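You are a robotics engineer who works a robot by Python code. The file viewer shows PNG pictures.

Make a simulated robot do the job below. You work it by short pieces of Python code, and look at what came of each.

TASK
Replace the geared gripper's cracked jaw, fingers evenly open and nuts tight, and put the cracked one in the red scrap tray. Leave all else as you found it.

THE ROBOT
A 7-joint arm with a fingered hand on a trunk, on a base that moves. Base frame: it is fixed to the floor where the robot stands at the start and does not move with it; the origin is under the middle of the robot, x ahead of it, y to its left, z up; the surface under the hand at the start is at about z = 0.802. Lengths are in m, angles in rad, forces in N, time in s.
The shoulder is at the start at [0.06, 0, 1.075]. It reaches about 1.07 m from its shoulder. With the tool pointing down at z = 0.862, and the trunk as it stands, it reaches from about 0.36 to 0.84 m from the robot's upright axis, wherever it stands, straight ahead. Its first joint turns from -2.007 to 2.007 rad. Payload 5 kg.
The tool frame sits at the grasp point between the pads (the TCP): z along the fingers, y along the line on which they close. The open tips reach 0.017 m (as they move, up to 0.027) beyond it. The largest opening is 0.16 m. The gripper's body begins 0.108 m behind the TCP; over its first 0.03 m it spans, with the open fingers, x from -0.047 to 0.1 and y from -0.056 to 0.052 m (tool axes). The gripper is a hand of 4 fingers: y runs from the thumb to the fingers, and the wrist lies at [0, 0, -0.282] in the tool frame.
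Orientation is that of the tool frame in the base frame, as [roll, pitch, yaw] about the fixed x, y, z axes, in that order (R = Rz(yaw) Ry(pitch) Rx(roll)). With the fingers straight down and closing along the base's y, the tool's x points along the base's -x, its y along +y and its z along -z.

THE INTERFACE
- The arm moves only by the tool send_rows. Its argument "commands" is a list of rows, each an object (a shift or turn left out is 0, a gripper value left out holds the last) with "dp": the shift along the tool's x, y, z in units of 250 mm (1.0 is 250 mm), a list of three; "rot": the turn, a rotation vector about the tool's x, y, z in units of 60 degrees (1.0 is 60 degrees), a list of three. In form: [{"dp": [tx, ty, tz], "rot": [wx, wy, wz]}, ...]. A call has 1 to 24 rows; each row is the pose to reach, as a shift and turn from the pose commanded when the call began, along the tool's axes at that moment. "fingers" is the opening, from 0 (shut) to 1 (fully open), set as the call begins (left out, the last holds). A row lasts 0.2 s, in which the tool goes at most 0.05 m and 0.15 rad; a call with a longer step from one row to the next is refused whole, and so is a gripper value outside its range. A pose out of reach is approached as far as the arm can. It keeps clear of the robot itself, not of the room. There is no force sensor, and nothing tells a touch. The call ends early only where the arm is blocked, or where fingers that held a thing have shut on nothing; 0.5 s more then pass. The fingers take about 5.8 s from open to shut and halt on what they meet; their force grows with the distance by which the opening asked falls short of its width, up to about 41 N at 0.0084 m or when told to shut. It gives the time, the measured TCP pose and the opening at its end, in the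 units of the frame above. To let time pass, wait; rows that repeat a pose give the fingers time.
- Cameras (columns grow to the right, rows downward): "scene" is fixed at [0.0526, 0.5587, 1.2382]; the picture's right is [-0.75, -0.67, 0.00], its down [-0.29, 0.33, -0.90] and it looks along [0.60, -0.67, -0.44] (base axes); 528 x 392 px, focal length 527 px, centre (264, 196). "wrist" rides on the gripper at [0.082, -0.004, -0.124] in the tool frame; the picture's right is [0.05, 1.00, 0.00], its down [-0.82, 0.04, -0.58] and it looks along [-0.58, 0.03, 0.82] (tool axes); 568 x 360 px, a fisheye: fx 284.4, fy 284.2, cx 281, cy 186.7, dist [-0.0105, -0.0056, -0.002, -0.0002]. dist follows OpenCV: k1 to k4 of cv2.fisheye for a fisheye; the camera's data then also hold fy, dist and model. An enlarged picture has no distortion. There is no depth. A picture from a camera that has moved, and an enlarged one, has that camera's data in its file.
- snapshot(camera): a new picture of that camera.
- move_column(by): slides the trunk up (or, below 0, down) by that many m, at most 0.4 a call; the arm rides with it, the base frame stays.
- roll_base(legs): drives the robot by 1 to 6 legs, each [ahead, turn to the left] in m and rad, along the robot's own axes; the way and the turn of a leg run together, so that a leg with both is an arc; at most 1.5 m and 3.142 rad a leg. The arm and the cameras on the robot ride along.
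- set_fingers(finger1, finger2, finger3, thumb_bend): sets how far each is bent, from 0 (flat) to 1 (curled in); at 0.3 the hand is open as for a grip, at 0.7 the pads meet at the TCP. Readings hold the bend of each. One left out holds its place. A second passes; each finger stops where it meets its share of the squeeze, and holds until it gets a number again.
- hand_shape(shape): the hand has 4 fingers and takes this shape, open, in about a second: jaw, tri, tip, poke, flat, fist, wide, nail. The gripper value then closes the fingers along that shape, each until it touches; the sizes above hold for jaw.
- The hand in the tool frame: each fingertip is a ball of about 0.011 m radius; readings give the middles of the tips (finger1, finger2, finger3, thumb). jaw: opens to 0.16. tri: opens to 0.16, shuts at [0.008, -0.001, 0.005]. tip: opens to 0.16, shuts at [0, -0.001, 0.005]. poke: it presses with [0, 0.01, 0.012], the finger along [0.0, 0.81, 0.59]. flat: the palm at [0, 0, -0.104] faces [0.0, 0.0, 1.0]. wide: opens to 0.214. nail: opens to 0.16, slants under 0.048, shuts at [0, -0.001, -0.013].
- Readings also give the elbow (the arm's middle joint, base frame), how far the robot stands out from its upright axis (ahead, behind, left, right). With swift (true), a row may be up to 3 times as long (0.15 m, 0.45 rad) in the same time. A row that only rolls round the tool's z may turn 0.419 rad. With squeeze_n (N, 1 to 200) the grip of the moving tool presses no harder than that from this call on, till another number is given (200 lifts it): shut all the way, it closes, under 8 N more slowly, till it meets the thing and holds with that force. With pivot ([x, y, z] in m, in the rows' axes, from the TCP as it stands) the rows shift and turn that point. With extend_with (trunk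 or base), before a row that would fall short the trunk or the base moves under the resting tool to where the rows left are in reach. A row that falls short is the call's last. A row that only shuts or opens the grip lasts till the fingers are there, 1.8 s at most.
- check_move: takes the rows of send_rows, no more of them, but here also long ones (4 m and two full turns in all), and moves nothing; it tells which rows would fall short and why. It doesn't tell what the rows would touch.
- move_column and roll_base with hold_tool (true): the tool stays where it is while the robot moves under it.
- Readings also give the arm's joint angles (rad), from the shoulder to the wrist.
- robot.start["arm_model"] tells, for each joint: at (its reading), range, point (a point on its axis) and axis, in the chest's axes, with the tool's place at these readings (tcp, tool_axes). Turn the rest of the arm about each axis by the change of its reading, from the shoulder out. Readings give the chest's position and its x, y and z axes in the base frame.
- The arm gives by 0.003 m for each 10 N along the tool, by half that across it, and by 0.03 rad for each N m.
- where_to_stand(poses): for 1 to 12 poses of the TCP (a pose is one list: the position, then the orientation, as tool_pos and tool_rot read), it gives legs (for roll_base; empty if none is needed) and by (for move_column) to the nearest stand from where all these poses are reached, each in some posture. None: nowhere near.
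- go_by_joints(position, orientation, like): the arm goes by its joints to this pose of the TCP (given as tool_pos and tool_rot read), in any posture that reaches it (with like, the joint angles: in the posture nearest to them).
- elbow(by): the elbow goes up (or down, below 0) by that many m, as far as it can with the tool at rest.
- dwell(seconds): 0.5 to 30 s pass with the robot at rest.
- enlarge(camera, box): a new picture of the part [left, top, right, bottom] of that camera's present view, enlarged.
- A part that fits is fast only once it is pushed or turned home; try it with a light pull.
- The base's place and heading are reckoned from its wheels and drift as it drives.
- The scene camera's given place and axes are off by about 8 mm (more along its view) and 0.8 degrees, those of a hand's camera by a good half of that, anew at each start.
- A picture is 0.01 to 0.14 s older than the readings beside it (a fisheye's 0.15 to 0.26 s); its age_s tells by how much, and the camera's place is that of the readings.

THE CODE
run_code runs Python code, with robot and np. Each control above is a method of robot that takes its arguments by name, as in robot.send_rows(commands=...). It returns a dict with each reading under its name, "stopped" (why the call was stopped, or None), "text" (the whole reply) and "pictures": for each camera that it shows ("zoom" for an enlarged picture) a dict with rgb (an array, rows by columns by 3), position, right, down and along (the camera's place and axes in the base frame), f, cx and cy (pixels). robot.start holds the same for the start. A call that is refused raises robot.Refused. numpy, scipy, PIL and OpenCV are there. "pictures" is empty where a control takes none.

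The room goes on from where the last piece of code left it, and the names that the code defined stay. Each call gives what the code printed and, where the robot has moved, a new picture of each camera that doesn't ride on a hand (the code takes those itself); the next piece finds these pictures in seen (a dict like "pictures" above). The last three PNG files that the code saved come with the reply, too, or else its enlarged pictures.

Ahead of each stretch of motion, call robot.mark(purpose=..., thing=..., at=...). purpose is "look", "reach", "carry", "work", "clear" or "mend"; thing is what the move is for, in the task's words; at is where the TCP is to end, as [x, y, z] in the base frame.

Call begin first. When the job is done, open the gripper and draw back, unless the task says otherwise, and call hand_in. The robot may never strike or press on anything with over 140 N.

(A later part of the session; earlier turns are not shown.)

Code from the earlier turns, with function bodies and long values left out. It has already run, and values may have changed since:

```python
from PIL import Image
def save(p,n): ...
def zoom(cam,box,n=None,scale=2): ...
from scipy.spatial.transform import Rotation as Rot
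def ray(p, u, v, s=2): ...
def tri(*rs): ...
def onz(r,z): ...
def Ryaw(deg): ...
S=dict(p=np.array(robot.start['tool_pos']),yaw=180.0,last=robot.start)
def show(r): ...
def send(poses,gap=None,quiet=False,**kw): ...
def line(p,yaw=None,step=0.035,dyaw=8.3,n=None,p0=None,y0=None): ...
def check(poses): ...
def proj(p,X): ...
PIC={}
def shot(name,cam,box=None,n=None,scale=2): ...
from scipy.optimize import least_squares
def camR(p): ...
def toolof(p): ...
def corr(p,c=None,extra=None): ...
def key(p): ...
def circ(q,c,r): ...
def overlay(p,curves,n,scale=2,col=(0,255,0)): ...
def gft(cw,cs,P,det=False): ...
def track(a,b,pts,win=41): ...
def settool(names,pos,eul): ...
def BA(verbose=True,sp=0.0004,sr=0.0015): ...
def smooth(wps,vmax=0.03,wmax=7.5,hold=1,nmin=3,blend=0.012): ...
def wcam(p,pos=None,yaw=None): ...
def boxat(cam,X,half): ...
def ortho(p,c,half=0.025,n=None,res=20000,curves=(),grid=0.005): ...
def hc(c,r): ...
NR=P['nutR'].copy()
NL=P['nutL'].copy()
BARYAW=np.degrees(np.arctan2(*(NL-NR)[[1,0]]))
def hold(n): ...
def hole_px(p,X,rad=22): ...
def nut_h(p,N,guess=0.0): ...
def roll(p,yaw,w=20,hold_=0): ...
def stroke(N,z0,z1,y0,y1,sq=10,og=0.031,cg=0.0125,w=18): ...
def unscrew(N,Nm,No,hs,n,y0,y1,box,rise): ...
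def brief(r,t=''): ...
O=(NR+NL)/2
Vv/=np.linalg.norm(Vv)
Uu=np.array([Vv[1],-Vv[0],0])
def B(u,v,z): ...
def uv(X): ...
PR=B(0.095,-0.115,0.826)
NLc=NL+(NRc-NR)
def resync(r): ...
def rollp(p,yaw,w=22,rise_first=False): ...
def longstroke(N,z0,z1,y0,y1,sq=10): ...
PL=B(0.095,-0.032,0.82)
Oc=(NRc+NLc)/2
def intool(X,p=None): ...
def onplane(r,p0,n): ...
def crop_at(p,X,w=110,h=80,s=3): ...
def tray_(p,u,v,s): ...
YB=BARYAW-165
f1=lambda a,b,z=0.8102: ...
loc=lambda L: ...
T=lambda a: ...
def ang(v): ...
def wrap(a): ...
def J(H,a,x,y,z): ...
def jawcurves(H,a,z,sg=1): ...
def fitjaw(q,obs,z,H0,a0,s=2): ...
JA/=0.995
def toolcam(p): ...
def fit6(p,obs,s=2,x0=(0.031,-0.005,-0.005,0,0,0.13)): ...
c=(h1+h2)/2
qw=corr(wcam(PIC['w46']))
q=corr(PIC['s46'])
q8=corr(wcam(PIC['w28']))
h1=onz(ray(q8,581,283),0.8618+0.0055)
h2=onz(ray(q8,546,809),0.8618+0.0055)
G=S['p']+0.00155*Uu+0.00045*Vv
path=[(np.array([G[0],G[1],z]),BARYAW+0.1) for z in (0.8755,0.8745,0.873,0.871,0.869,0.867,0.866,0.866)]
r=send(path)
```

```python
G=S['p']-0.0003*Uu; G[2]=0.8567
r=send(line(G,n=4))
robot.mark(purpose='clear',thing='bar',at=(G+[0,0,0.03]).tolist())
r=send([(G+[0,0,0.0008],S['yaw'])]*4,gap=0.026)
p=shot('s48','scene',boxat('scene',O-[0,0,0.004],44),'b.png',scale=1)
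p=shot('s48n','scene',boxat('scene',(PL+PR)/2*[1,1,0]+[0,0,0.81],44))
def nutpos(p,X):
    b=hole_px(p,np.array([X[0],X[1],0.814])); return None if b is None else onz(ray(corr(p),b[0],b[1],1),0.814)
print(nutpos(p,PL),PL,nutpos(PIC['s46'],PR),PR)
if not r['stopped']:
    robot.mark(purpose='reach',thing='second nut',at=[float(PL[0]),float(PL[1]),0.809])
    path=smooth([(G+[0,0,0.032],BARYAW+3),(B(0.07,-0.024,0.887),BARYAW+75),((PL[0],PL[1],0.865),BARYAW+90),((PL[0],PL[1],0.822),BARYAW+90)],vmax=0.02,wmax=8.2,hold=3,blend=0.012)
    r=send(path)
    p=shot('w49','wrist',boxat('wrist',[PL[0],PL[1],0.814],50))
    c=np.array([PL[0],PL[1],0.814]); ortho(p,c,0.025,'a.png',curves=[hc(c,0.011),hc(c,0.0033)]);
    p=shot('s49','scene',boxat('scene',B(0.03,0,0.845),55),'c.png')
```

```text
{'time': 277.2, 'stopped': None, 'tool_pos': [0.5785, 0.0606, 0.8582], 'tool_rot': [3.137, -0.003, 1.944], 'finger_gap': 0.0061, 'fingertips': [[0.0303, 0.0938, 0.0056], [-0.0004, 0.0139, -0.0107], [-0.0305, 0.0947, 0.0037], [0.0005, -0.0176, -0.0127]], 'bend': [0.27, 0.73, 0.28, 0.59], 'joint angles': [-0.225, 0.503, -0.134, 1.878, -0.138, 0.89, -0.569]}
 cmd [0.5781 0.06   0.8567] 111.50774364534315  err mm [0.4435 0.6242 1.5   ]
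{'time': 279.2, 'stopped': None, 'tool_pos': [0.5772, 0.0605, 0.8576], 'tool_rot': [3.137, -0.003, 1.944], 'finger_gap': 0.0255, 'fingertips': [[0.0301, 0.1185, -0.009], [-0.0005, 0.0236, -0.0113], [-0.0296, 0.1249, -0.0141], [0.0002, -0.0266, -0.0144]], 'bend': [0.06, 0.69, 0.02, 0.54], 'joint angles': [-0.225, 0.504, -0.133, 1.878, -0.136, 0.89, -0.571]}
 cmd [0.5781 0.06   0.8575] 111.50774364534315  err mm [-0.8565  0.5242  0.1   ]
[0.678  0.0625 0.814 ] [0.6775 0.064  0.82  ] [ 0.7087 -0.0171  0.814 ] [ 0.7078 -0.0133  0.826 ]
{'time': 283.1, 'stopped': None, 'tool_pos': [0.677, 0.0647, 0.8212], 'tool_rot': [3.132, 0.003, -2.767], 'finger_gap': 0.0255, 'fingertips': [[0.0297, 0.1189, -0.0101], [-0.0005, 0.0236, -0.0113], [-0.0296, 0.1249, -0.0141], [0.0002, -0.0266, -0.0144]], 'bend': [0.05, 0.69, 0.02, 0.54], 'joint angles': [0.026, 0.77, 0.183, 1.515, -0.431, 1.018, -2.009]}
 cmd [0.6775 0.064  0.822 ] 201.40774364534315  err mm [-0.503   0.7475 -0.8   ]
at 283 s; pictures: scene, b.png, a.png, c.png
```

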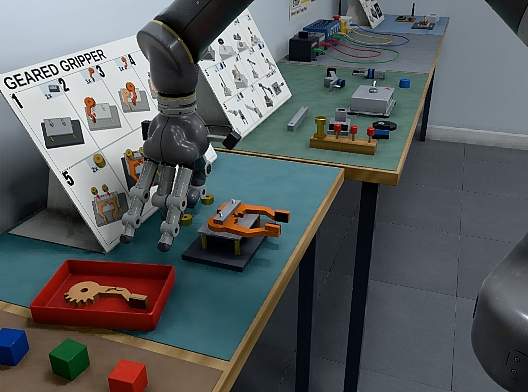

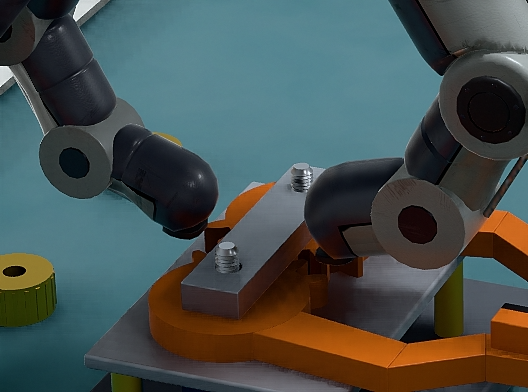

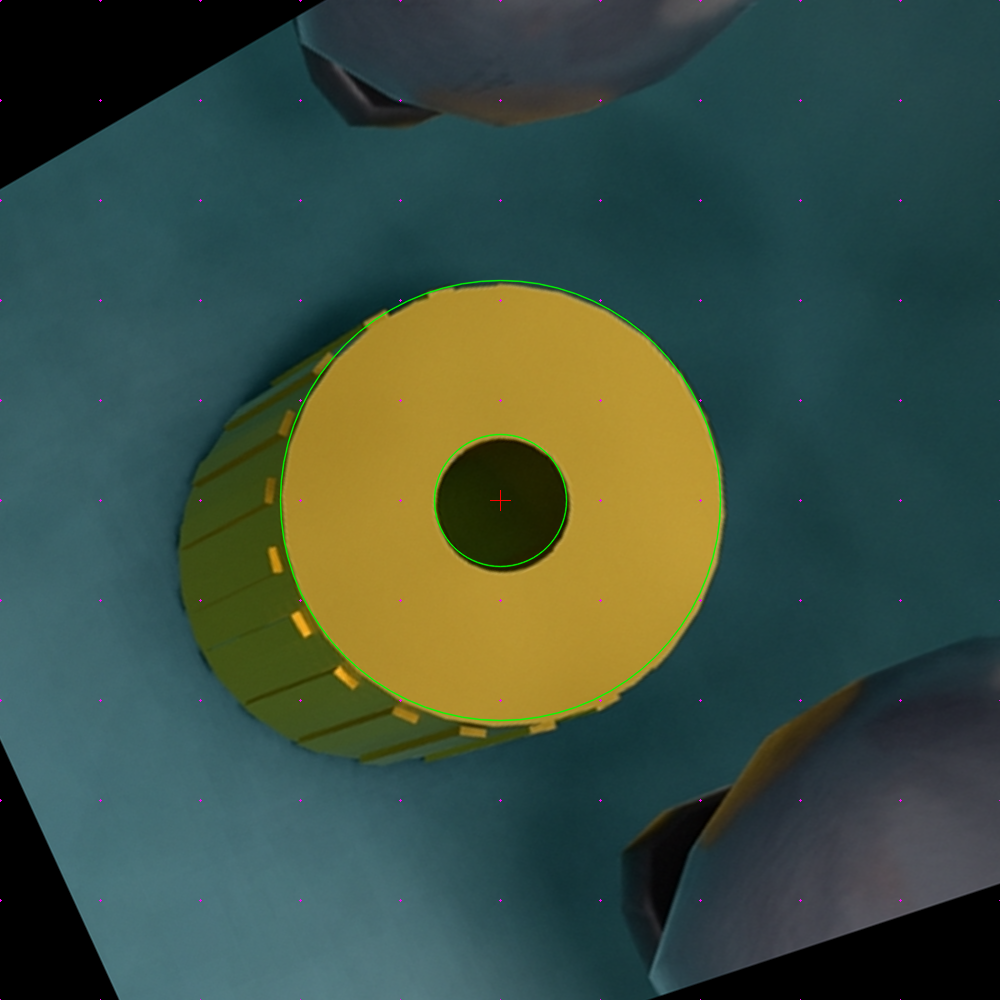

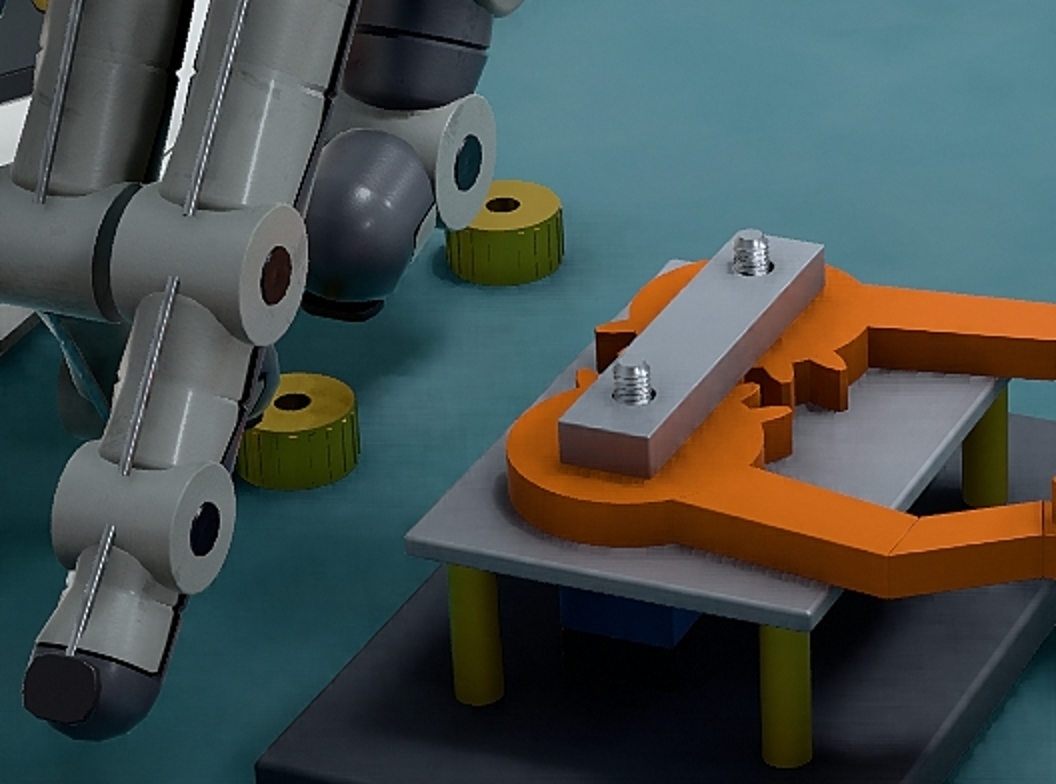

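```python
G=np.array([PL[0]-0.0001,PL[1]-0.0003,0.8091])
r=send(line(G,n=3))
r=send(hold(1),gap=0,squeeze_n=12)
robot.mark(purpose='carry',thing='second nut, onto its stud',at=[float(NLc[0]),float(NLc[1]),0.873])
r=send([(G+[0,0,h],S['yaw']) for h in (0.005,0.013,0.021,0.029)])
p=shot('w50','wrist',boxat('wrist',S['p']+[0,0,0.005],50),'b.png',scale=1)
if not r['stopped'] and r['finger_gap']>0.009:
    Y0=BARYAW+143
    path=smooth([(G+[0,0,0.082],S['yaw']+8),((NLc[0],NLc[1],0.897),Y0-4),((NLc[0],NLc[1],0.8795),Y0)],vmax=0.02,wmax=8,hold=3,blend=0.014)
    r=send(path)
    p=shot('w51','wrist',boxat('wrist',S['p']-[0,0,0.005],90),'a.png')
    p=shot('s51','scene',boxat('scene',O,44),'c.png')
```

```text
{'time': 284.2, 'stopped': None, 'tool_pos': [0.6782, 0.0638, 0.81], 'tool_rot': [3.132, 0.003, -2.767], 'finger_gap': 0.0255, 'fingertips': [[0.0297, 0.1189, -0.0101], [-0.0005, 0.0236, -0.0113], [-0.0296, 0.1249, -0.0141], [0.0002, -0.0266, -0.0144]], 'bend': [0.05, 0.69, 0.02, 0.54], 'joint angles': [0.024, 0.789, 0.183, 1.517, -0.429, 0.995, -1.998]}
 cmd [0.6774 0.0637 0.8091] 201.40774364534315  err mm [0.797  0.1475 0.9   ]
{'time': 285.7, 'stopped': None, 'tool_pos': [0.6778, 0.0633, 0.8099], 'tool_rot': [3.137, 0.003, -2.767], 'finger_gap': 0.0119, 'fingertips': [[0.0299, 0.1099, -0.0024], [-0.0003, 0.0157, -0.0128], [-0.0303, 0.1121, -0.0034], [0.0005, -0.0204, -0.0142]], 'bend': [0.14, 0.72, 0.13, 0.57], 'joint angles': [0.026, 0.787, 0.183, 1.518, -0.429, 0.993, -1.998]}
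 cmd [0.6774 0.0637 0.8091] 201.40774364534315  err mm [ 0.397  -0.3525  0.8   ]
{'time': 287.0, 'stopped': None, 'tool_pos': [0.6772, 0.0648, 0.8387], 'tool_rot': [3.137, 0.005, -2.767], 'finger_gap': 0.0114, 'fingertips': [[0.0302, 0.095, 0.004], [0.0003, 0.0156, -0.0123], [-0.0301, 0.0994, 0.0027], [0.0005, -0.0204, -0.0142]], 'bend': [0.27, 0.72, 0.23, 0.57], 'joint angles': [0.03, 0.744, 0.188, 1.513, -0.438, 1.052, -2.023]}
 cmd [0.6774 0.0637 0.8381] 201.40774364534315  err mm [-0.203   1.1475  0.6   ]
{'time': 289.9, 'stopped': None, 'tool_pos': [0.5686, 0.0817, 0.8803], 'tool_rot': [3.136, 0.001, -1.85], 'finger_gap': 0.0113, 'fingertips': [[0.0302, 0.095, 0.004], [0.0003, 0.0156, -0.0123], [-0.0301, 0.0994, 0.0027], [0.0005, -0.0204, -0.0142]], 'bend': [0.27, 0.72, 0.24, 0.57], 'joint angles': [0.169, 0.483, 0.401, 1.883, -0.503, 0.967, -2.763]}
 cmd [0.5683 0.0814 0.8795] 254.40774364534315  err mm [0.286  0.2988 0.8   ]
at 290 s; pictures: scene, b.png, a.png, c.png
```

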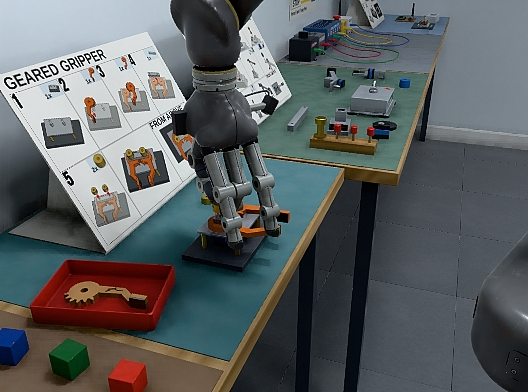

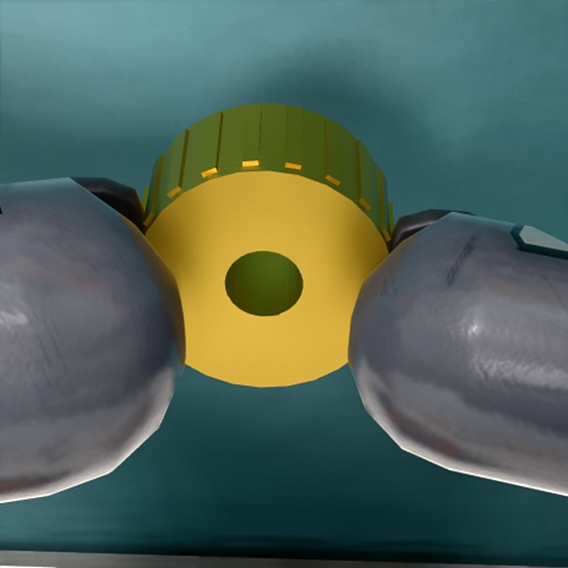

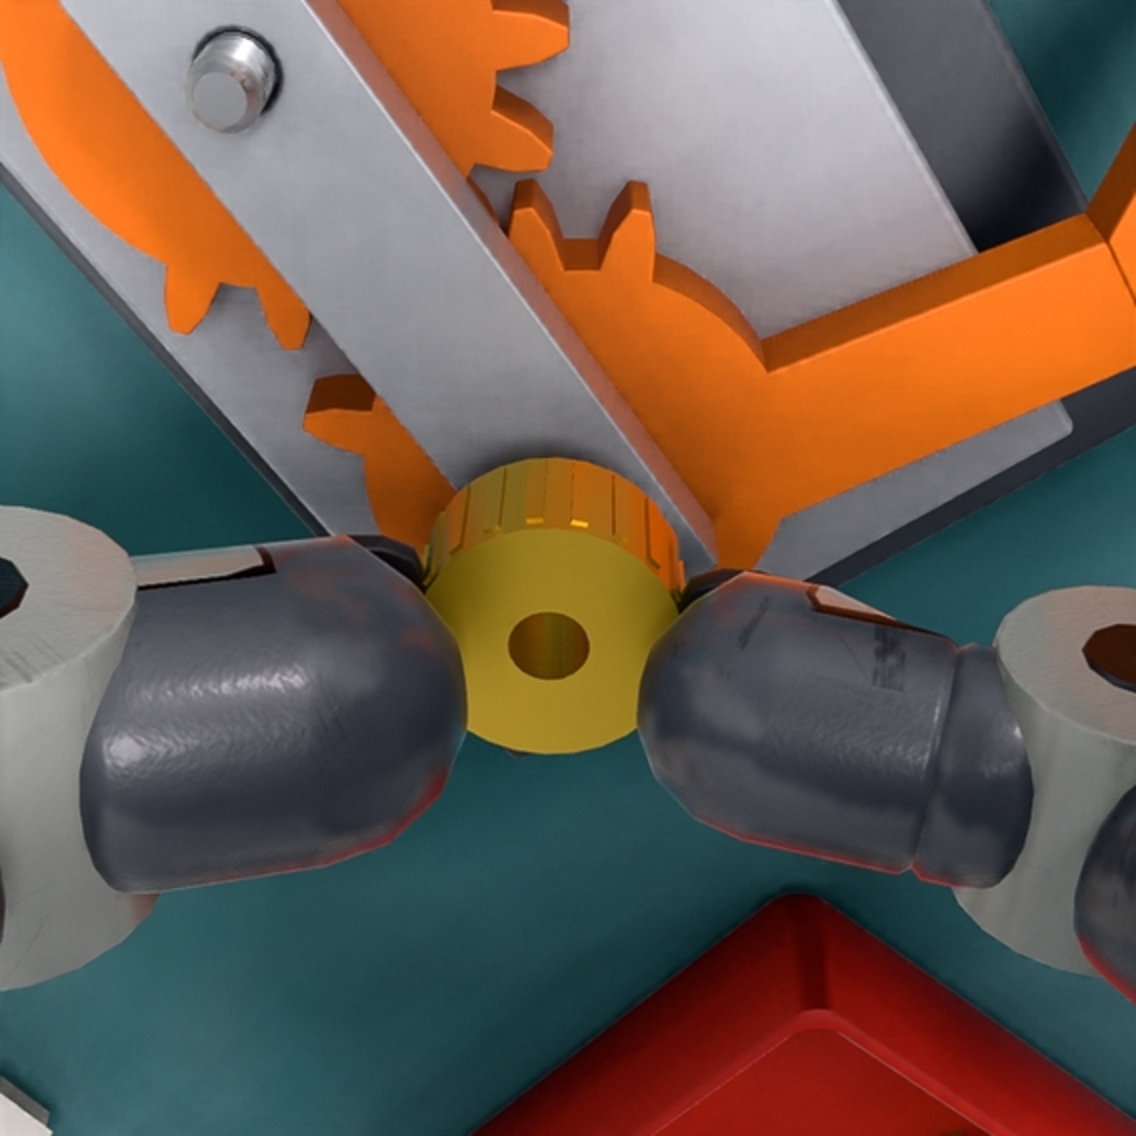

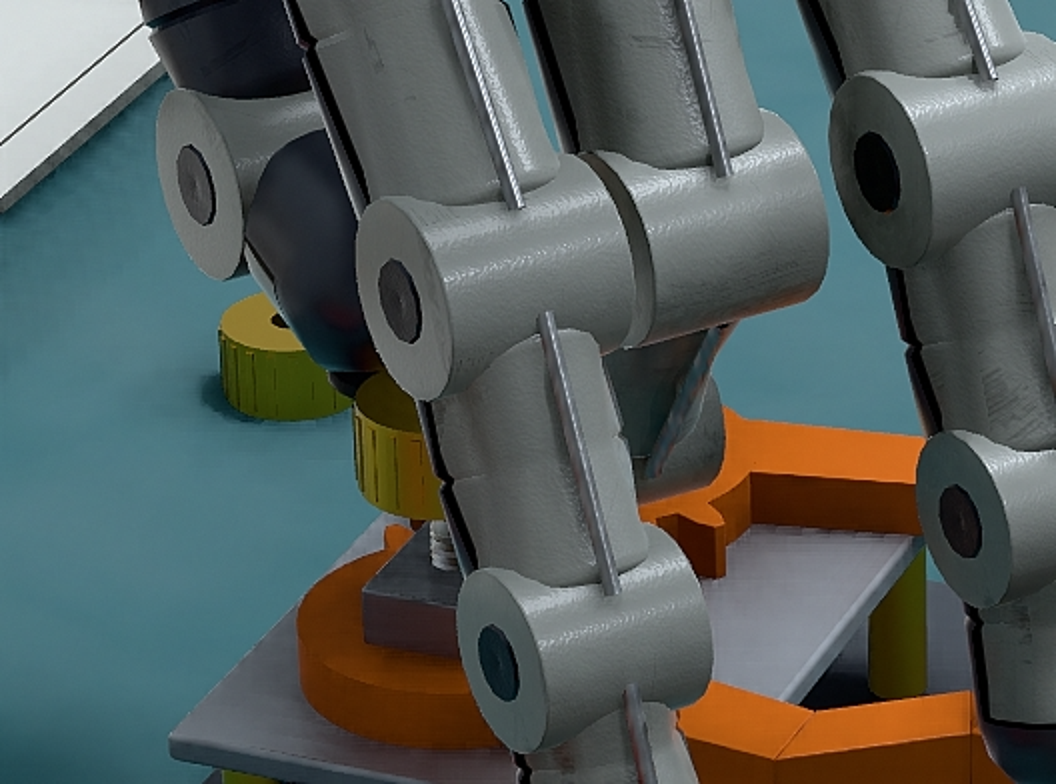

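```python
def nutfit(p,top,hole,bot,s=1):
    q=toolcam(p)
    def f(x):
        c=x[:3]; n=Rot.from_rotvec([x[3],x[4],0]).apply([0,0,1.]); res=[]
        for pts,cc,rr in ((top,c,0.011),(hole,c,0.0033),(bot,c+n*0.012,0.011)):
            for a in pts: res.append((np.linalg.norm(onplane(ray(q,*a,s),cc,n)-cc)-rr)/0.00005)
        return res+[x[3]/0.05,x[4]/0.05,(c[2]+0.004)/0.002]
    r=least_squares(f,[0,0,-0.004,0,0],x_scale=[.001]*3+[.02]*2); print('nut in tool',r.x[:3]*1000,np.degrees(r.x[3:]),r.cost); return r.x
xL=nutfit(PIC['w50'],[(268,171),(262,387),(148,231),(387,246),(186,362),(347,360),(200,187),(335,192)],[(225,283),(303,284),(264,251),(264,316)],[(270,103),(205,119),(335,124)])
qw=corr(wcam(PIC['w51'])); dR=onz(ray(qw,216,99),0.8685)-NR; print('R stud off',dR[:2]*1000)
for l,px in ((JA[0],(769,372)),(JA[5],(781,518)),(JA[1],(1106,243))):
    print((onz(ray(qw,*px),0.8539)-J(NL,BARYAW-90-1.4,l[0],-l[1],0.8539))*1000)
Xn=S['p']+Ryaw(S['yaw'])@xL[:3]; print('nut - NL',(Xn-NL)*1000,(proj(qw,Xn)+.5)*2-.5)
c=np.array([NL[0],NL[1],Xn[2]])
overlay(PIC['s51'],[hc(c,0.011),hc(c-[0,0,0.012],0.011)],'c.png')
```

```text
nut in tool [-0.7159 -1.5095 -3.4737] [ 0.1717 -0.2026] 24.213291459440587
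R stud off [-0.403   0.4305]
[-1.1889  0.0197  0.    ]
[-1.023  -0.1655  0.    ]
[-1.0835 -0.231   0.    ]
nut - NL [1.3261 0.315  8.6961] [[549.5743 646.3528]]
at 290 s; pictures: c.png
```

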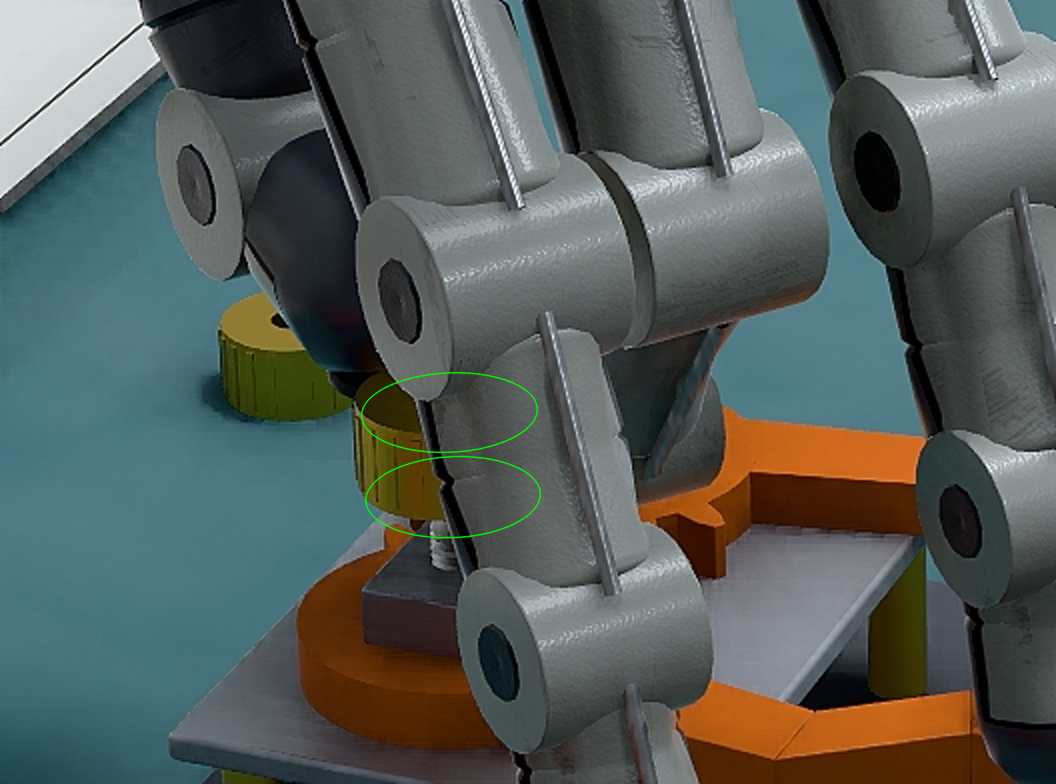

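```python
AX=np.array([NL[0]-0.00085,NL[1]+0.00017,0]); offL=np.array([-0.0001,-0.0015,0])
def onaxis(AX,off,yaw,z): p=AX-Ryaw(yaw)@off; p[2]=z; return (p,yaw)
r=send([onaxis(AX,offL,S['yaw'],z) for z in (0.879,0.878,0.877,0.8757,0.8745,0.8733,0.8722,0.8722,0.8722)])
p=shot('w52','wrist',boxat('wrist',S['p']-[0,0,0.005],90),'a.png')
p=shot('s52','scene',boxat('scene',O,44)); c=NL+[0,0,0.004]
overlay(p,[hc(c,0.011),hc(c-[0,0,0.012],0.011)],'c.png')
```

```text
{'time': 291.8, 'stopped': None, 'tool_pos': [0.5648, 0.0824, 0.8753], 'tool_rot': [-3.14, 0.008, -1.841], 'finger_gap': 0.011, 'fingertips': [[0.0302, 0.095, 0.004], [-0.0003, 0.0147, -0.0108], [-0.03, 0.0985, 0.0031], [0.0004, -0.0204, -0.0138]], 'bend': [0.27, 0.72, 0.24, 0.57], 'joint angles': [0.175, 0.485, 0.405, 1.899, -0.496, 0.935, -2.759]}
 cmd [0.5663 0.0818 0.8722] 254.40774364534315  err mm [-1.5127  0.5531  3.1   ]
at 292 s; pictures: scene, a.png, c.png
```

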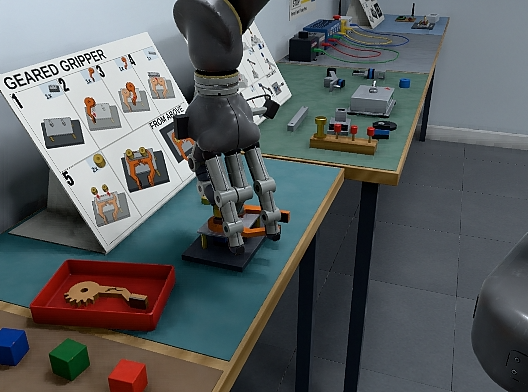

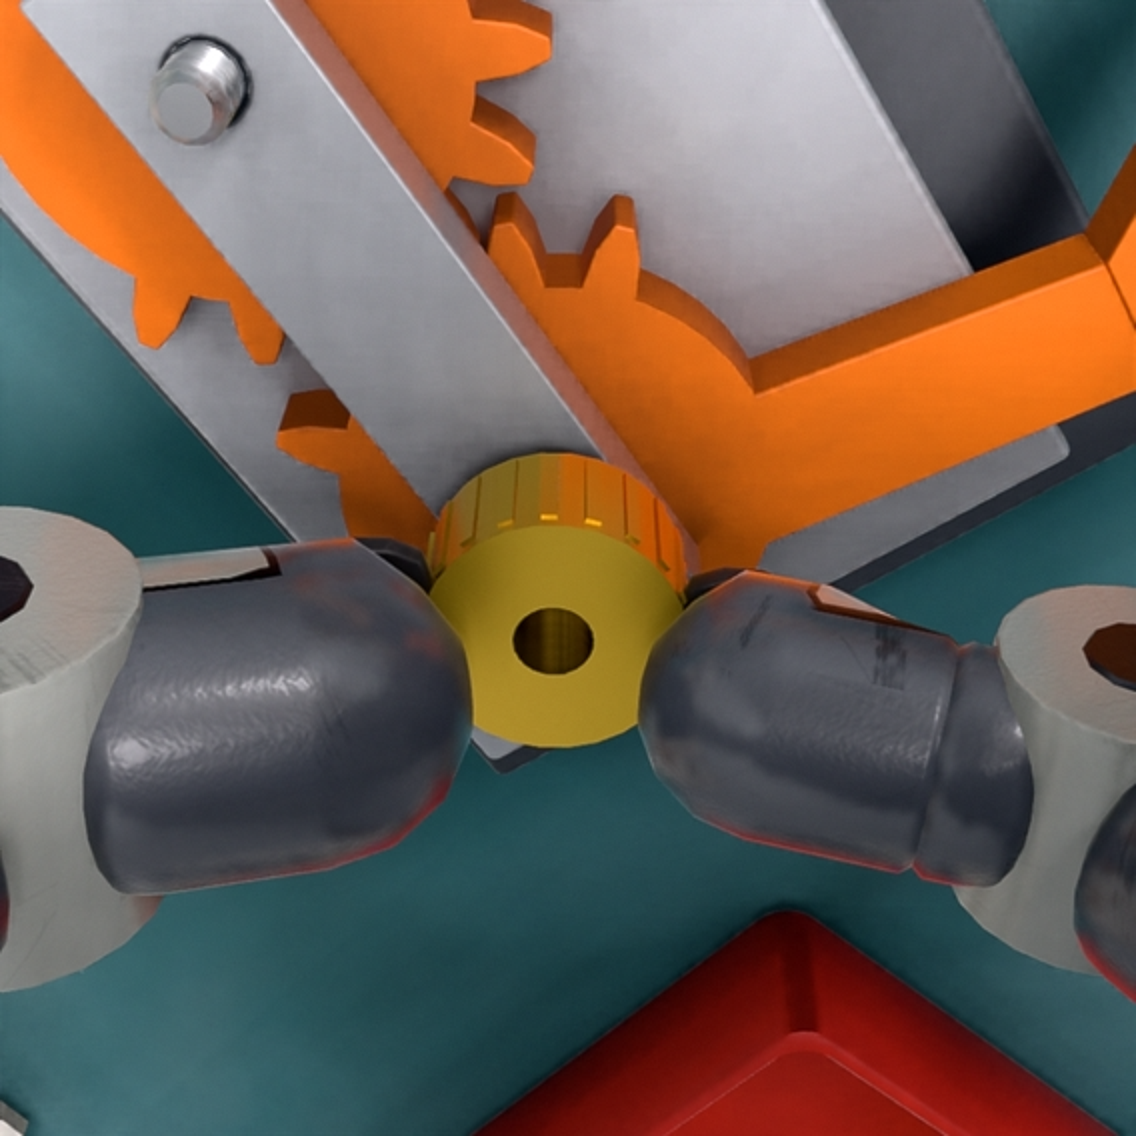

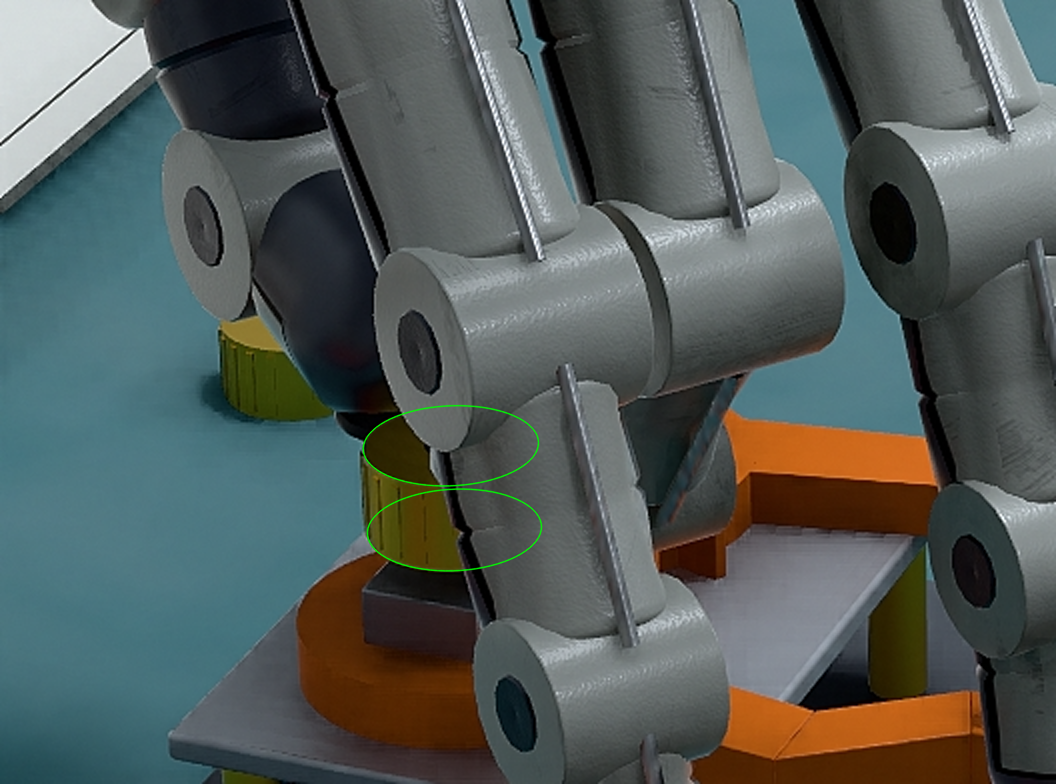

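```python
def turnabout(AX,off,y1,z1,w=15):
    y0=S['yaw']; z0=S['p'][2]; n=int(np.ceil(abs(y1-y0)/w+1.6)); ww=np.ones(n); ww[0]=0.6; ww[-2]=0.6; ww[-1]=0.2; s=np.cumsum(ww)/ww.sum()
    d0=S['p']-onaxis(AX,off,y0,z0)[0]
    return [(onaxis(AX,off,y0+(y1-y0)*x,z0+(z1-z0)*x)[0]+d0*max(0,1-3*x),y0+(y1-y0)*x) for x in s]
offL=np.array([0.0001,-0.0011,0]); AX=np.array([NL[0]-0.0004,NL[1],0])
YE=BARYAW-110
r=send(turnabout(AX,offL,YE,0.8724)+[onaxis(AX,offL,YE,0.8724)])
p=shot('w53','wrist',boxat('wrist',S['p']+[0,0,0.004],50),'a.png',scale=1)
p=shot('s53','scene',boxat('scene',O,44)); c=NL+[0,0,0.0033]; print(nut_h(p,NL,0.0035))
overlay(p,[hc(c,0.011),hc(c-[0,0,0.012],0.011)],'c.png')
```

```text
{'time': 295.9, 'stopped': None, 'tool_pos': [0.5677, 0.0799, 0.8743], 'tool_rot': [-3.139, -0.002, 0.023], 'finger_gap': 0.0111, 'fingertips': [[0.0302, 0.095, 0.004], [-0.0003, 0.0147, -0.0108], [-0.03, 0.0985, 0.0031], [0.0004, -0.0204, -0.0138]], 'bend': [0.27, 0.72, 0.24, 0.57], 'joint angles': [-0.628, 0.529, -0.583, 1.892, 0.131, 0.972, 1.133]}
 cmd [0.5682 0.0803 0.8724] 1.4077436453431602  err mm [-0.4614 -0.3679  1.9   ]
None
at 296 s; pictures: scene, a.png, c.png
```

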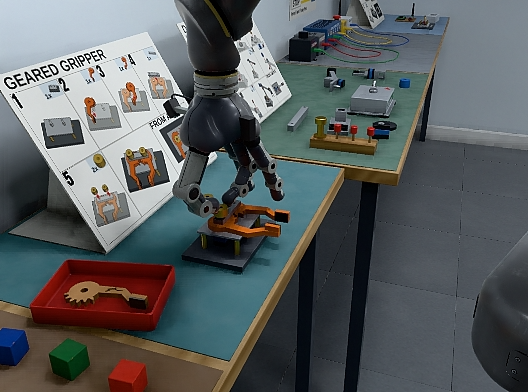

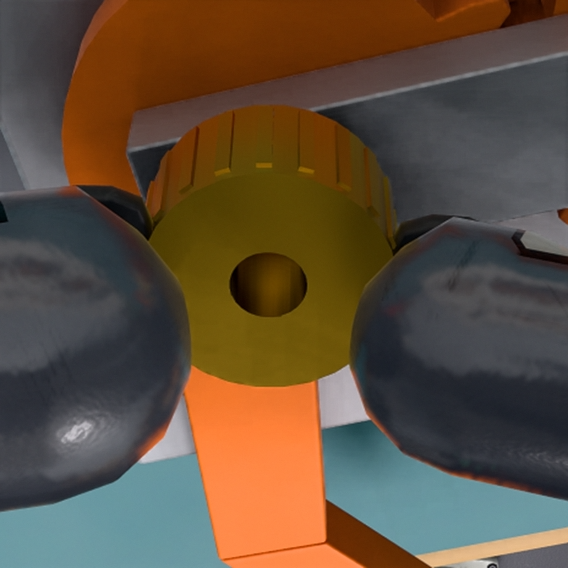

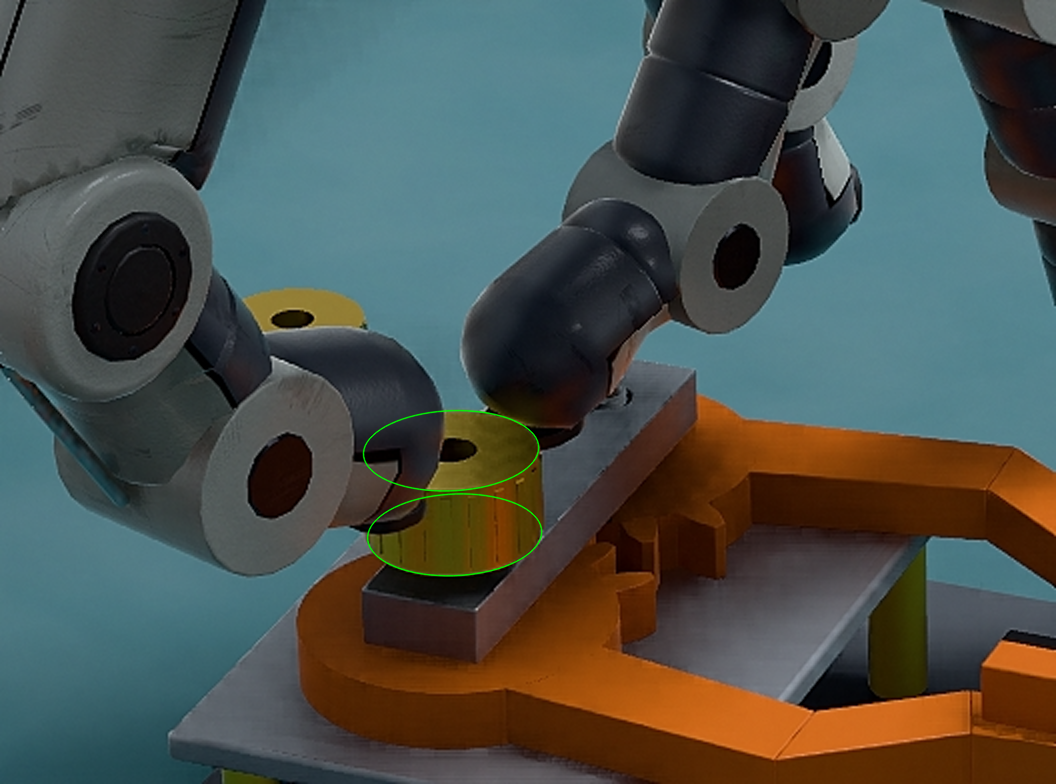

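```python
def nailstroke(AX,off,z0,z1,y0,y1,N,hguess,sq=12,og=0.024):
    def chk(r):
        if r['stopped']: brief(r); raise RuntimeError('stopped')
        return r
    chk(send([(S['p']+[0,0,0.0006],S['yaw'])]*3,gap=og,quiet=True))
    p=shot('sx','scene',boxat('scene',O,44)); print('height before',nut_h(p,N,hguess))
    chk(send(turnabout(AX,off,y0,z0,w=22),quiet=True))
    chk(send(hold(1),gap=0,squeeze_n=sq,quiet=True))
    r=chk(send(turnabout(AX,off,y1,z1,w=19),quiet=True)); brief(r,'turn'); return r
offL=np.array([0,-0.0007,0]); h=0.0033
for k in range(2):
    z0=max(0.8700,0.8743+h-0.0047)
    r=nailstroke(AX,offL,z0,max(0.8698,z0-0.0007),Y0,YE,NL,h); h-=0.0007
    p=shot('w54','wrist',boxat('wrist',S['p']+[0,0,0.004],50),'ab'[k]+'.png',scale=1)
    if r['finger_gap']<0.009: break
p=shot('s54','scene',boxat('scene',O,44)); c=NL+[0,0,h]
overlay(p,[hc(c,0.011),hc(c-[0,0,0.012],0.011)],'c.png')
```

```text
height before (np.float64(3.3), 0.05, 245)
turn 305.4 None gap 0.0123 err [ 0.6  0.1 -0.2] dyaw -0.26 tips [0.0006, 0.0161, -0.0109] [-0.0001, -0.0214, -0.0139] j7 1.133
height before (np.float64(2.6), 0.05, 244)
turn 315.1 None gap 0.0121 err [1.4 0.6 0.3] dyaw -0.38 tips [-0.0003, 0.0154, -0.0108] [0.0001, -0.0209, -0.0134] j7 1.136
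at 315 s; pictures: scene, a.png, b.png, c.png
```

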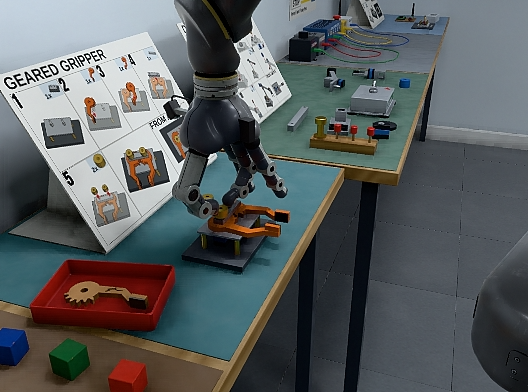

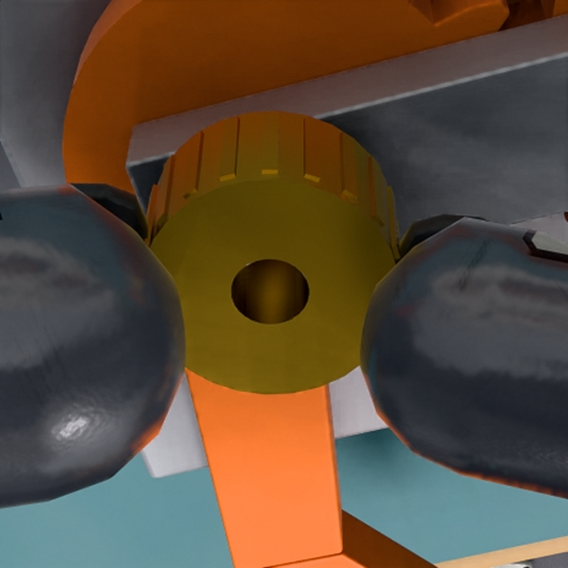

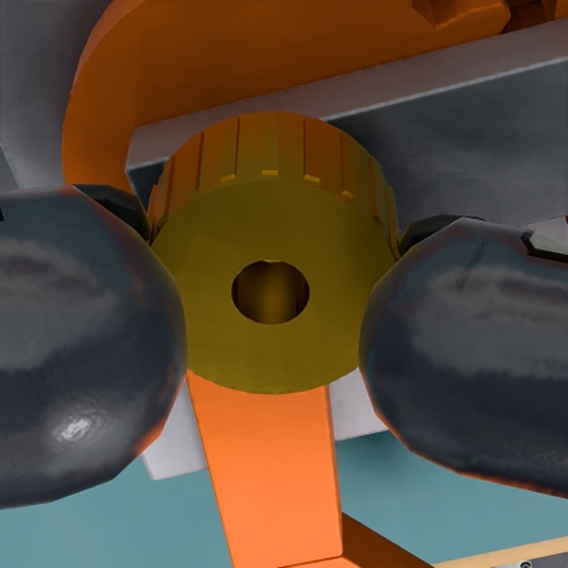

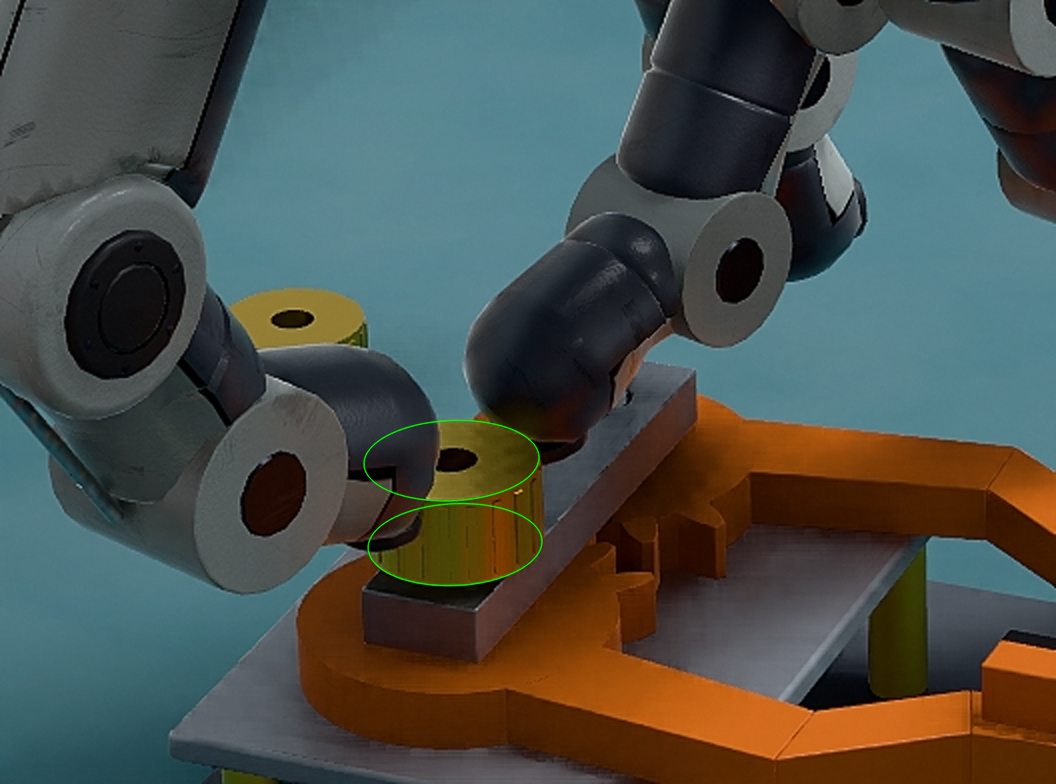

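```python
for k in range(2):
    z0=max(0.8705,0.8743+h-0.0047)
    r=nailstroke(AX,offL,z0,max(0.8703,z0-0.0007),Y0,YE,NL,h); h-=0.0007
    p=shot('w55','wrist',boxat('wrist',S['p']+[0,0,0.004],50),'ab'[k]+'.png',scale=1)
    if r['finger_gap']<0.009: break
p=shot('s55','scene',boxat('scene',O,44)); c=NL+[0,0,h]
overlay(p,[hc(c,0.011),hc(c-[0,0,0.012],0.011)]+jawcurves(NL,BARYAW-90-1.4,0.8539,-1)[:1]+jawcurves(NR,BARYAW-90+1.4,0.8539,1)[:1],'c.png')
```

```text
height before (np.float64(1.91), 0.03, 248)
turn 325.0 None gap 0.0113 err [ 0.6  0.4 -0.1] dyaw -0.43 tips [0.0, 0.0161, -0.0114] [0.0001, -0.0215, -0.0137] j7 1.134
height before (np.float64(1.18), 0.02, 244)
turn 334.8 None gap 0.0129 err [0.4 1.6 0.6] dyaw -0.03 tips [0.0002, 0.0158, -0.0106] [-0.0006, -0.0194, -0.0135] j7 1.129
at 335 s; pictures: scene, a.png, b.png, c.png
```

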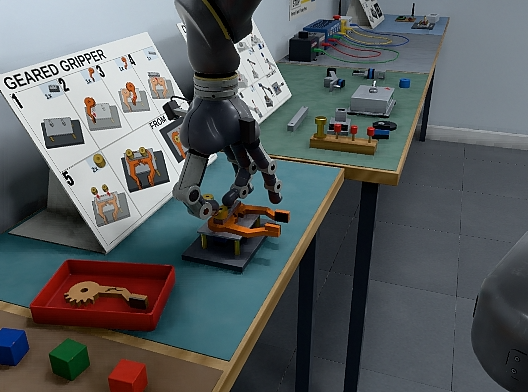

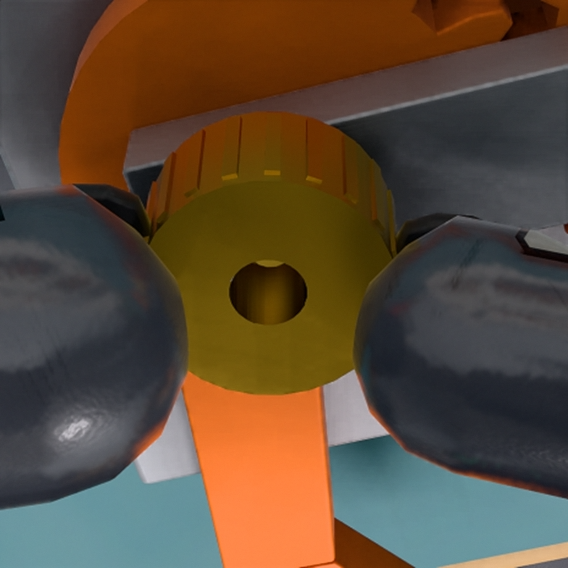

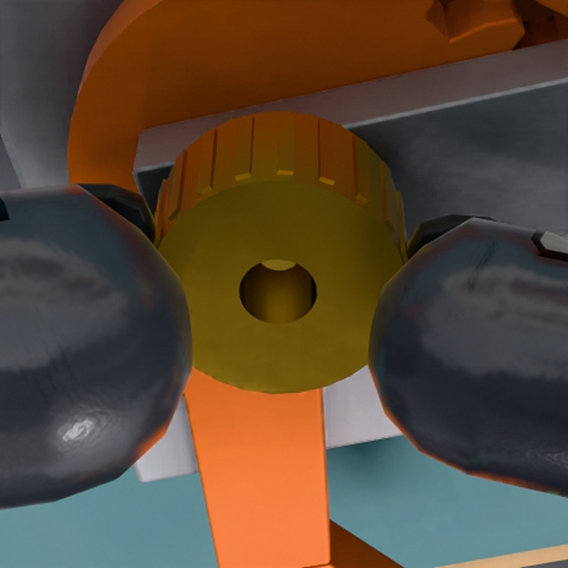

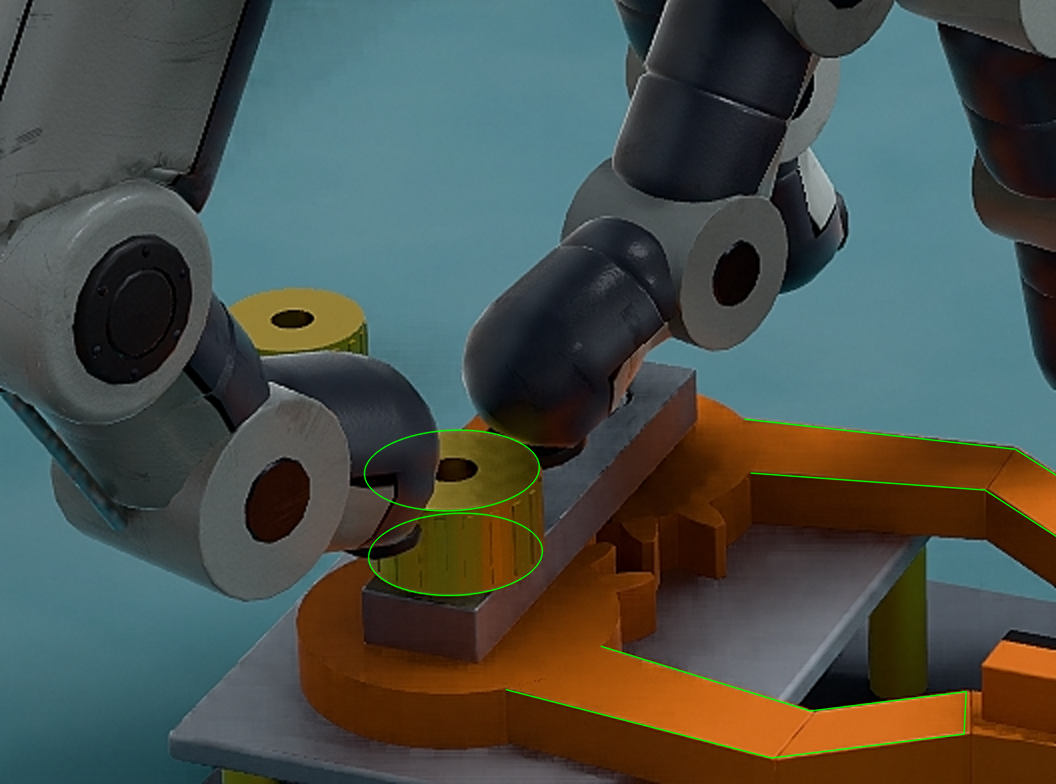

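```python
r=send([(S['p']+[0,0,0.0004],S['yaw'])]*3,gap=0.024,quiet=True)
p=shot('sx','scene',boxat('scene',O,44)); print('height before',nut_h(p,NL,h))
r=send(turnabout(AX,offL,Y0,0.8700,w=22),quiet=True); brief(r,'turn')
r=send(hold(1),gap=0,squeeze_n=25,quiet=True); brief(r,'turn')
WB=boxat('wrist',S['p']+[0,0,0.004],50)
pa=shot('w56a','wrist',WB)
r=send(turnabout(AX,offL,Y0-155,0.8700,w=17),quiet=True); brief(r,'turn')
pb=shot('w56b','wrist',WB); p=shot('sx','scene',boxat('scene',O,44)); print(nut_h(p,NL,0))
r=send(turnabout(AX,offL,Y0-185,0.8700,w=8),quiet=True); brief(r,'turn')
pc=shot('w56c','wrist',WB)
Image.fromarray(np.hstack([x['rgb'][60:420,100:460] for x in (pa,pb,pc)])).resize((1620,540),Image.BICUBIC).save('a.png')
p=shot('s56','scene',boxat('scene',O,44)); c=NL; print(nut_h(p,NL,0))
overlay(p,[hc(c,0.011),hc(c-[0,0,0.012],0.011)]+jawcurves(NL,BARYAW-90-1.4,0.8539,-1)[:1]+jawcurves(NR,BARYAW-90+1.4,0.8539,1)[:1],'c.png')
```

```text
height before (np.float64(0.5), 0.03, 248)
turn 339.9 None gap 0.0238 err [-0.2  1.1 -0.6] dyaw 0.23 tips [0.001, 0.0229, -0.0111] [0.0001, -0.0251, -0.0142] j7 -2.742
turn 341.2 None gap 0.0126 err [-0.7  1.  -0.7] dyaw 0.17 tips [0.0002, 0.0154, -0.0119] [-0.0001, -0.0203, -0.0143] j7 -2.74
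turn 343.9 None gap 0.01 err [1.  1.7 0.9] dyaw -0.29 tips [0.0005, 0.0155, -0.0113] [-0.0001, -0.0203, -0.0143] j7 -0.333
(np.float64(0.06), 0.53, 196)
turn 345.4 None gap 0.0094 err [1.9 2.1 0.4] dyaw -0.31 tips [0.0005, 0.0155, -0.0113] [0.0003, -0.02, -0.0132] j7 0.119
None
at 345 s; pictures: scene, a.png, c.png
```

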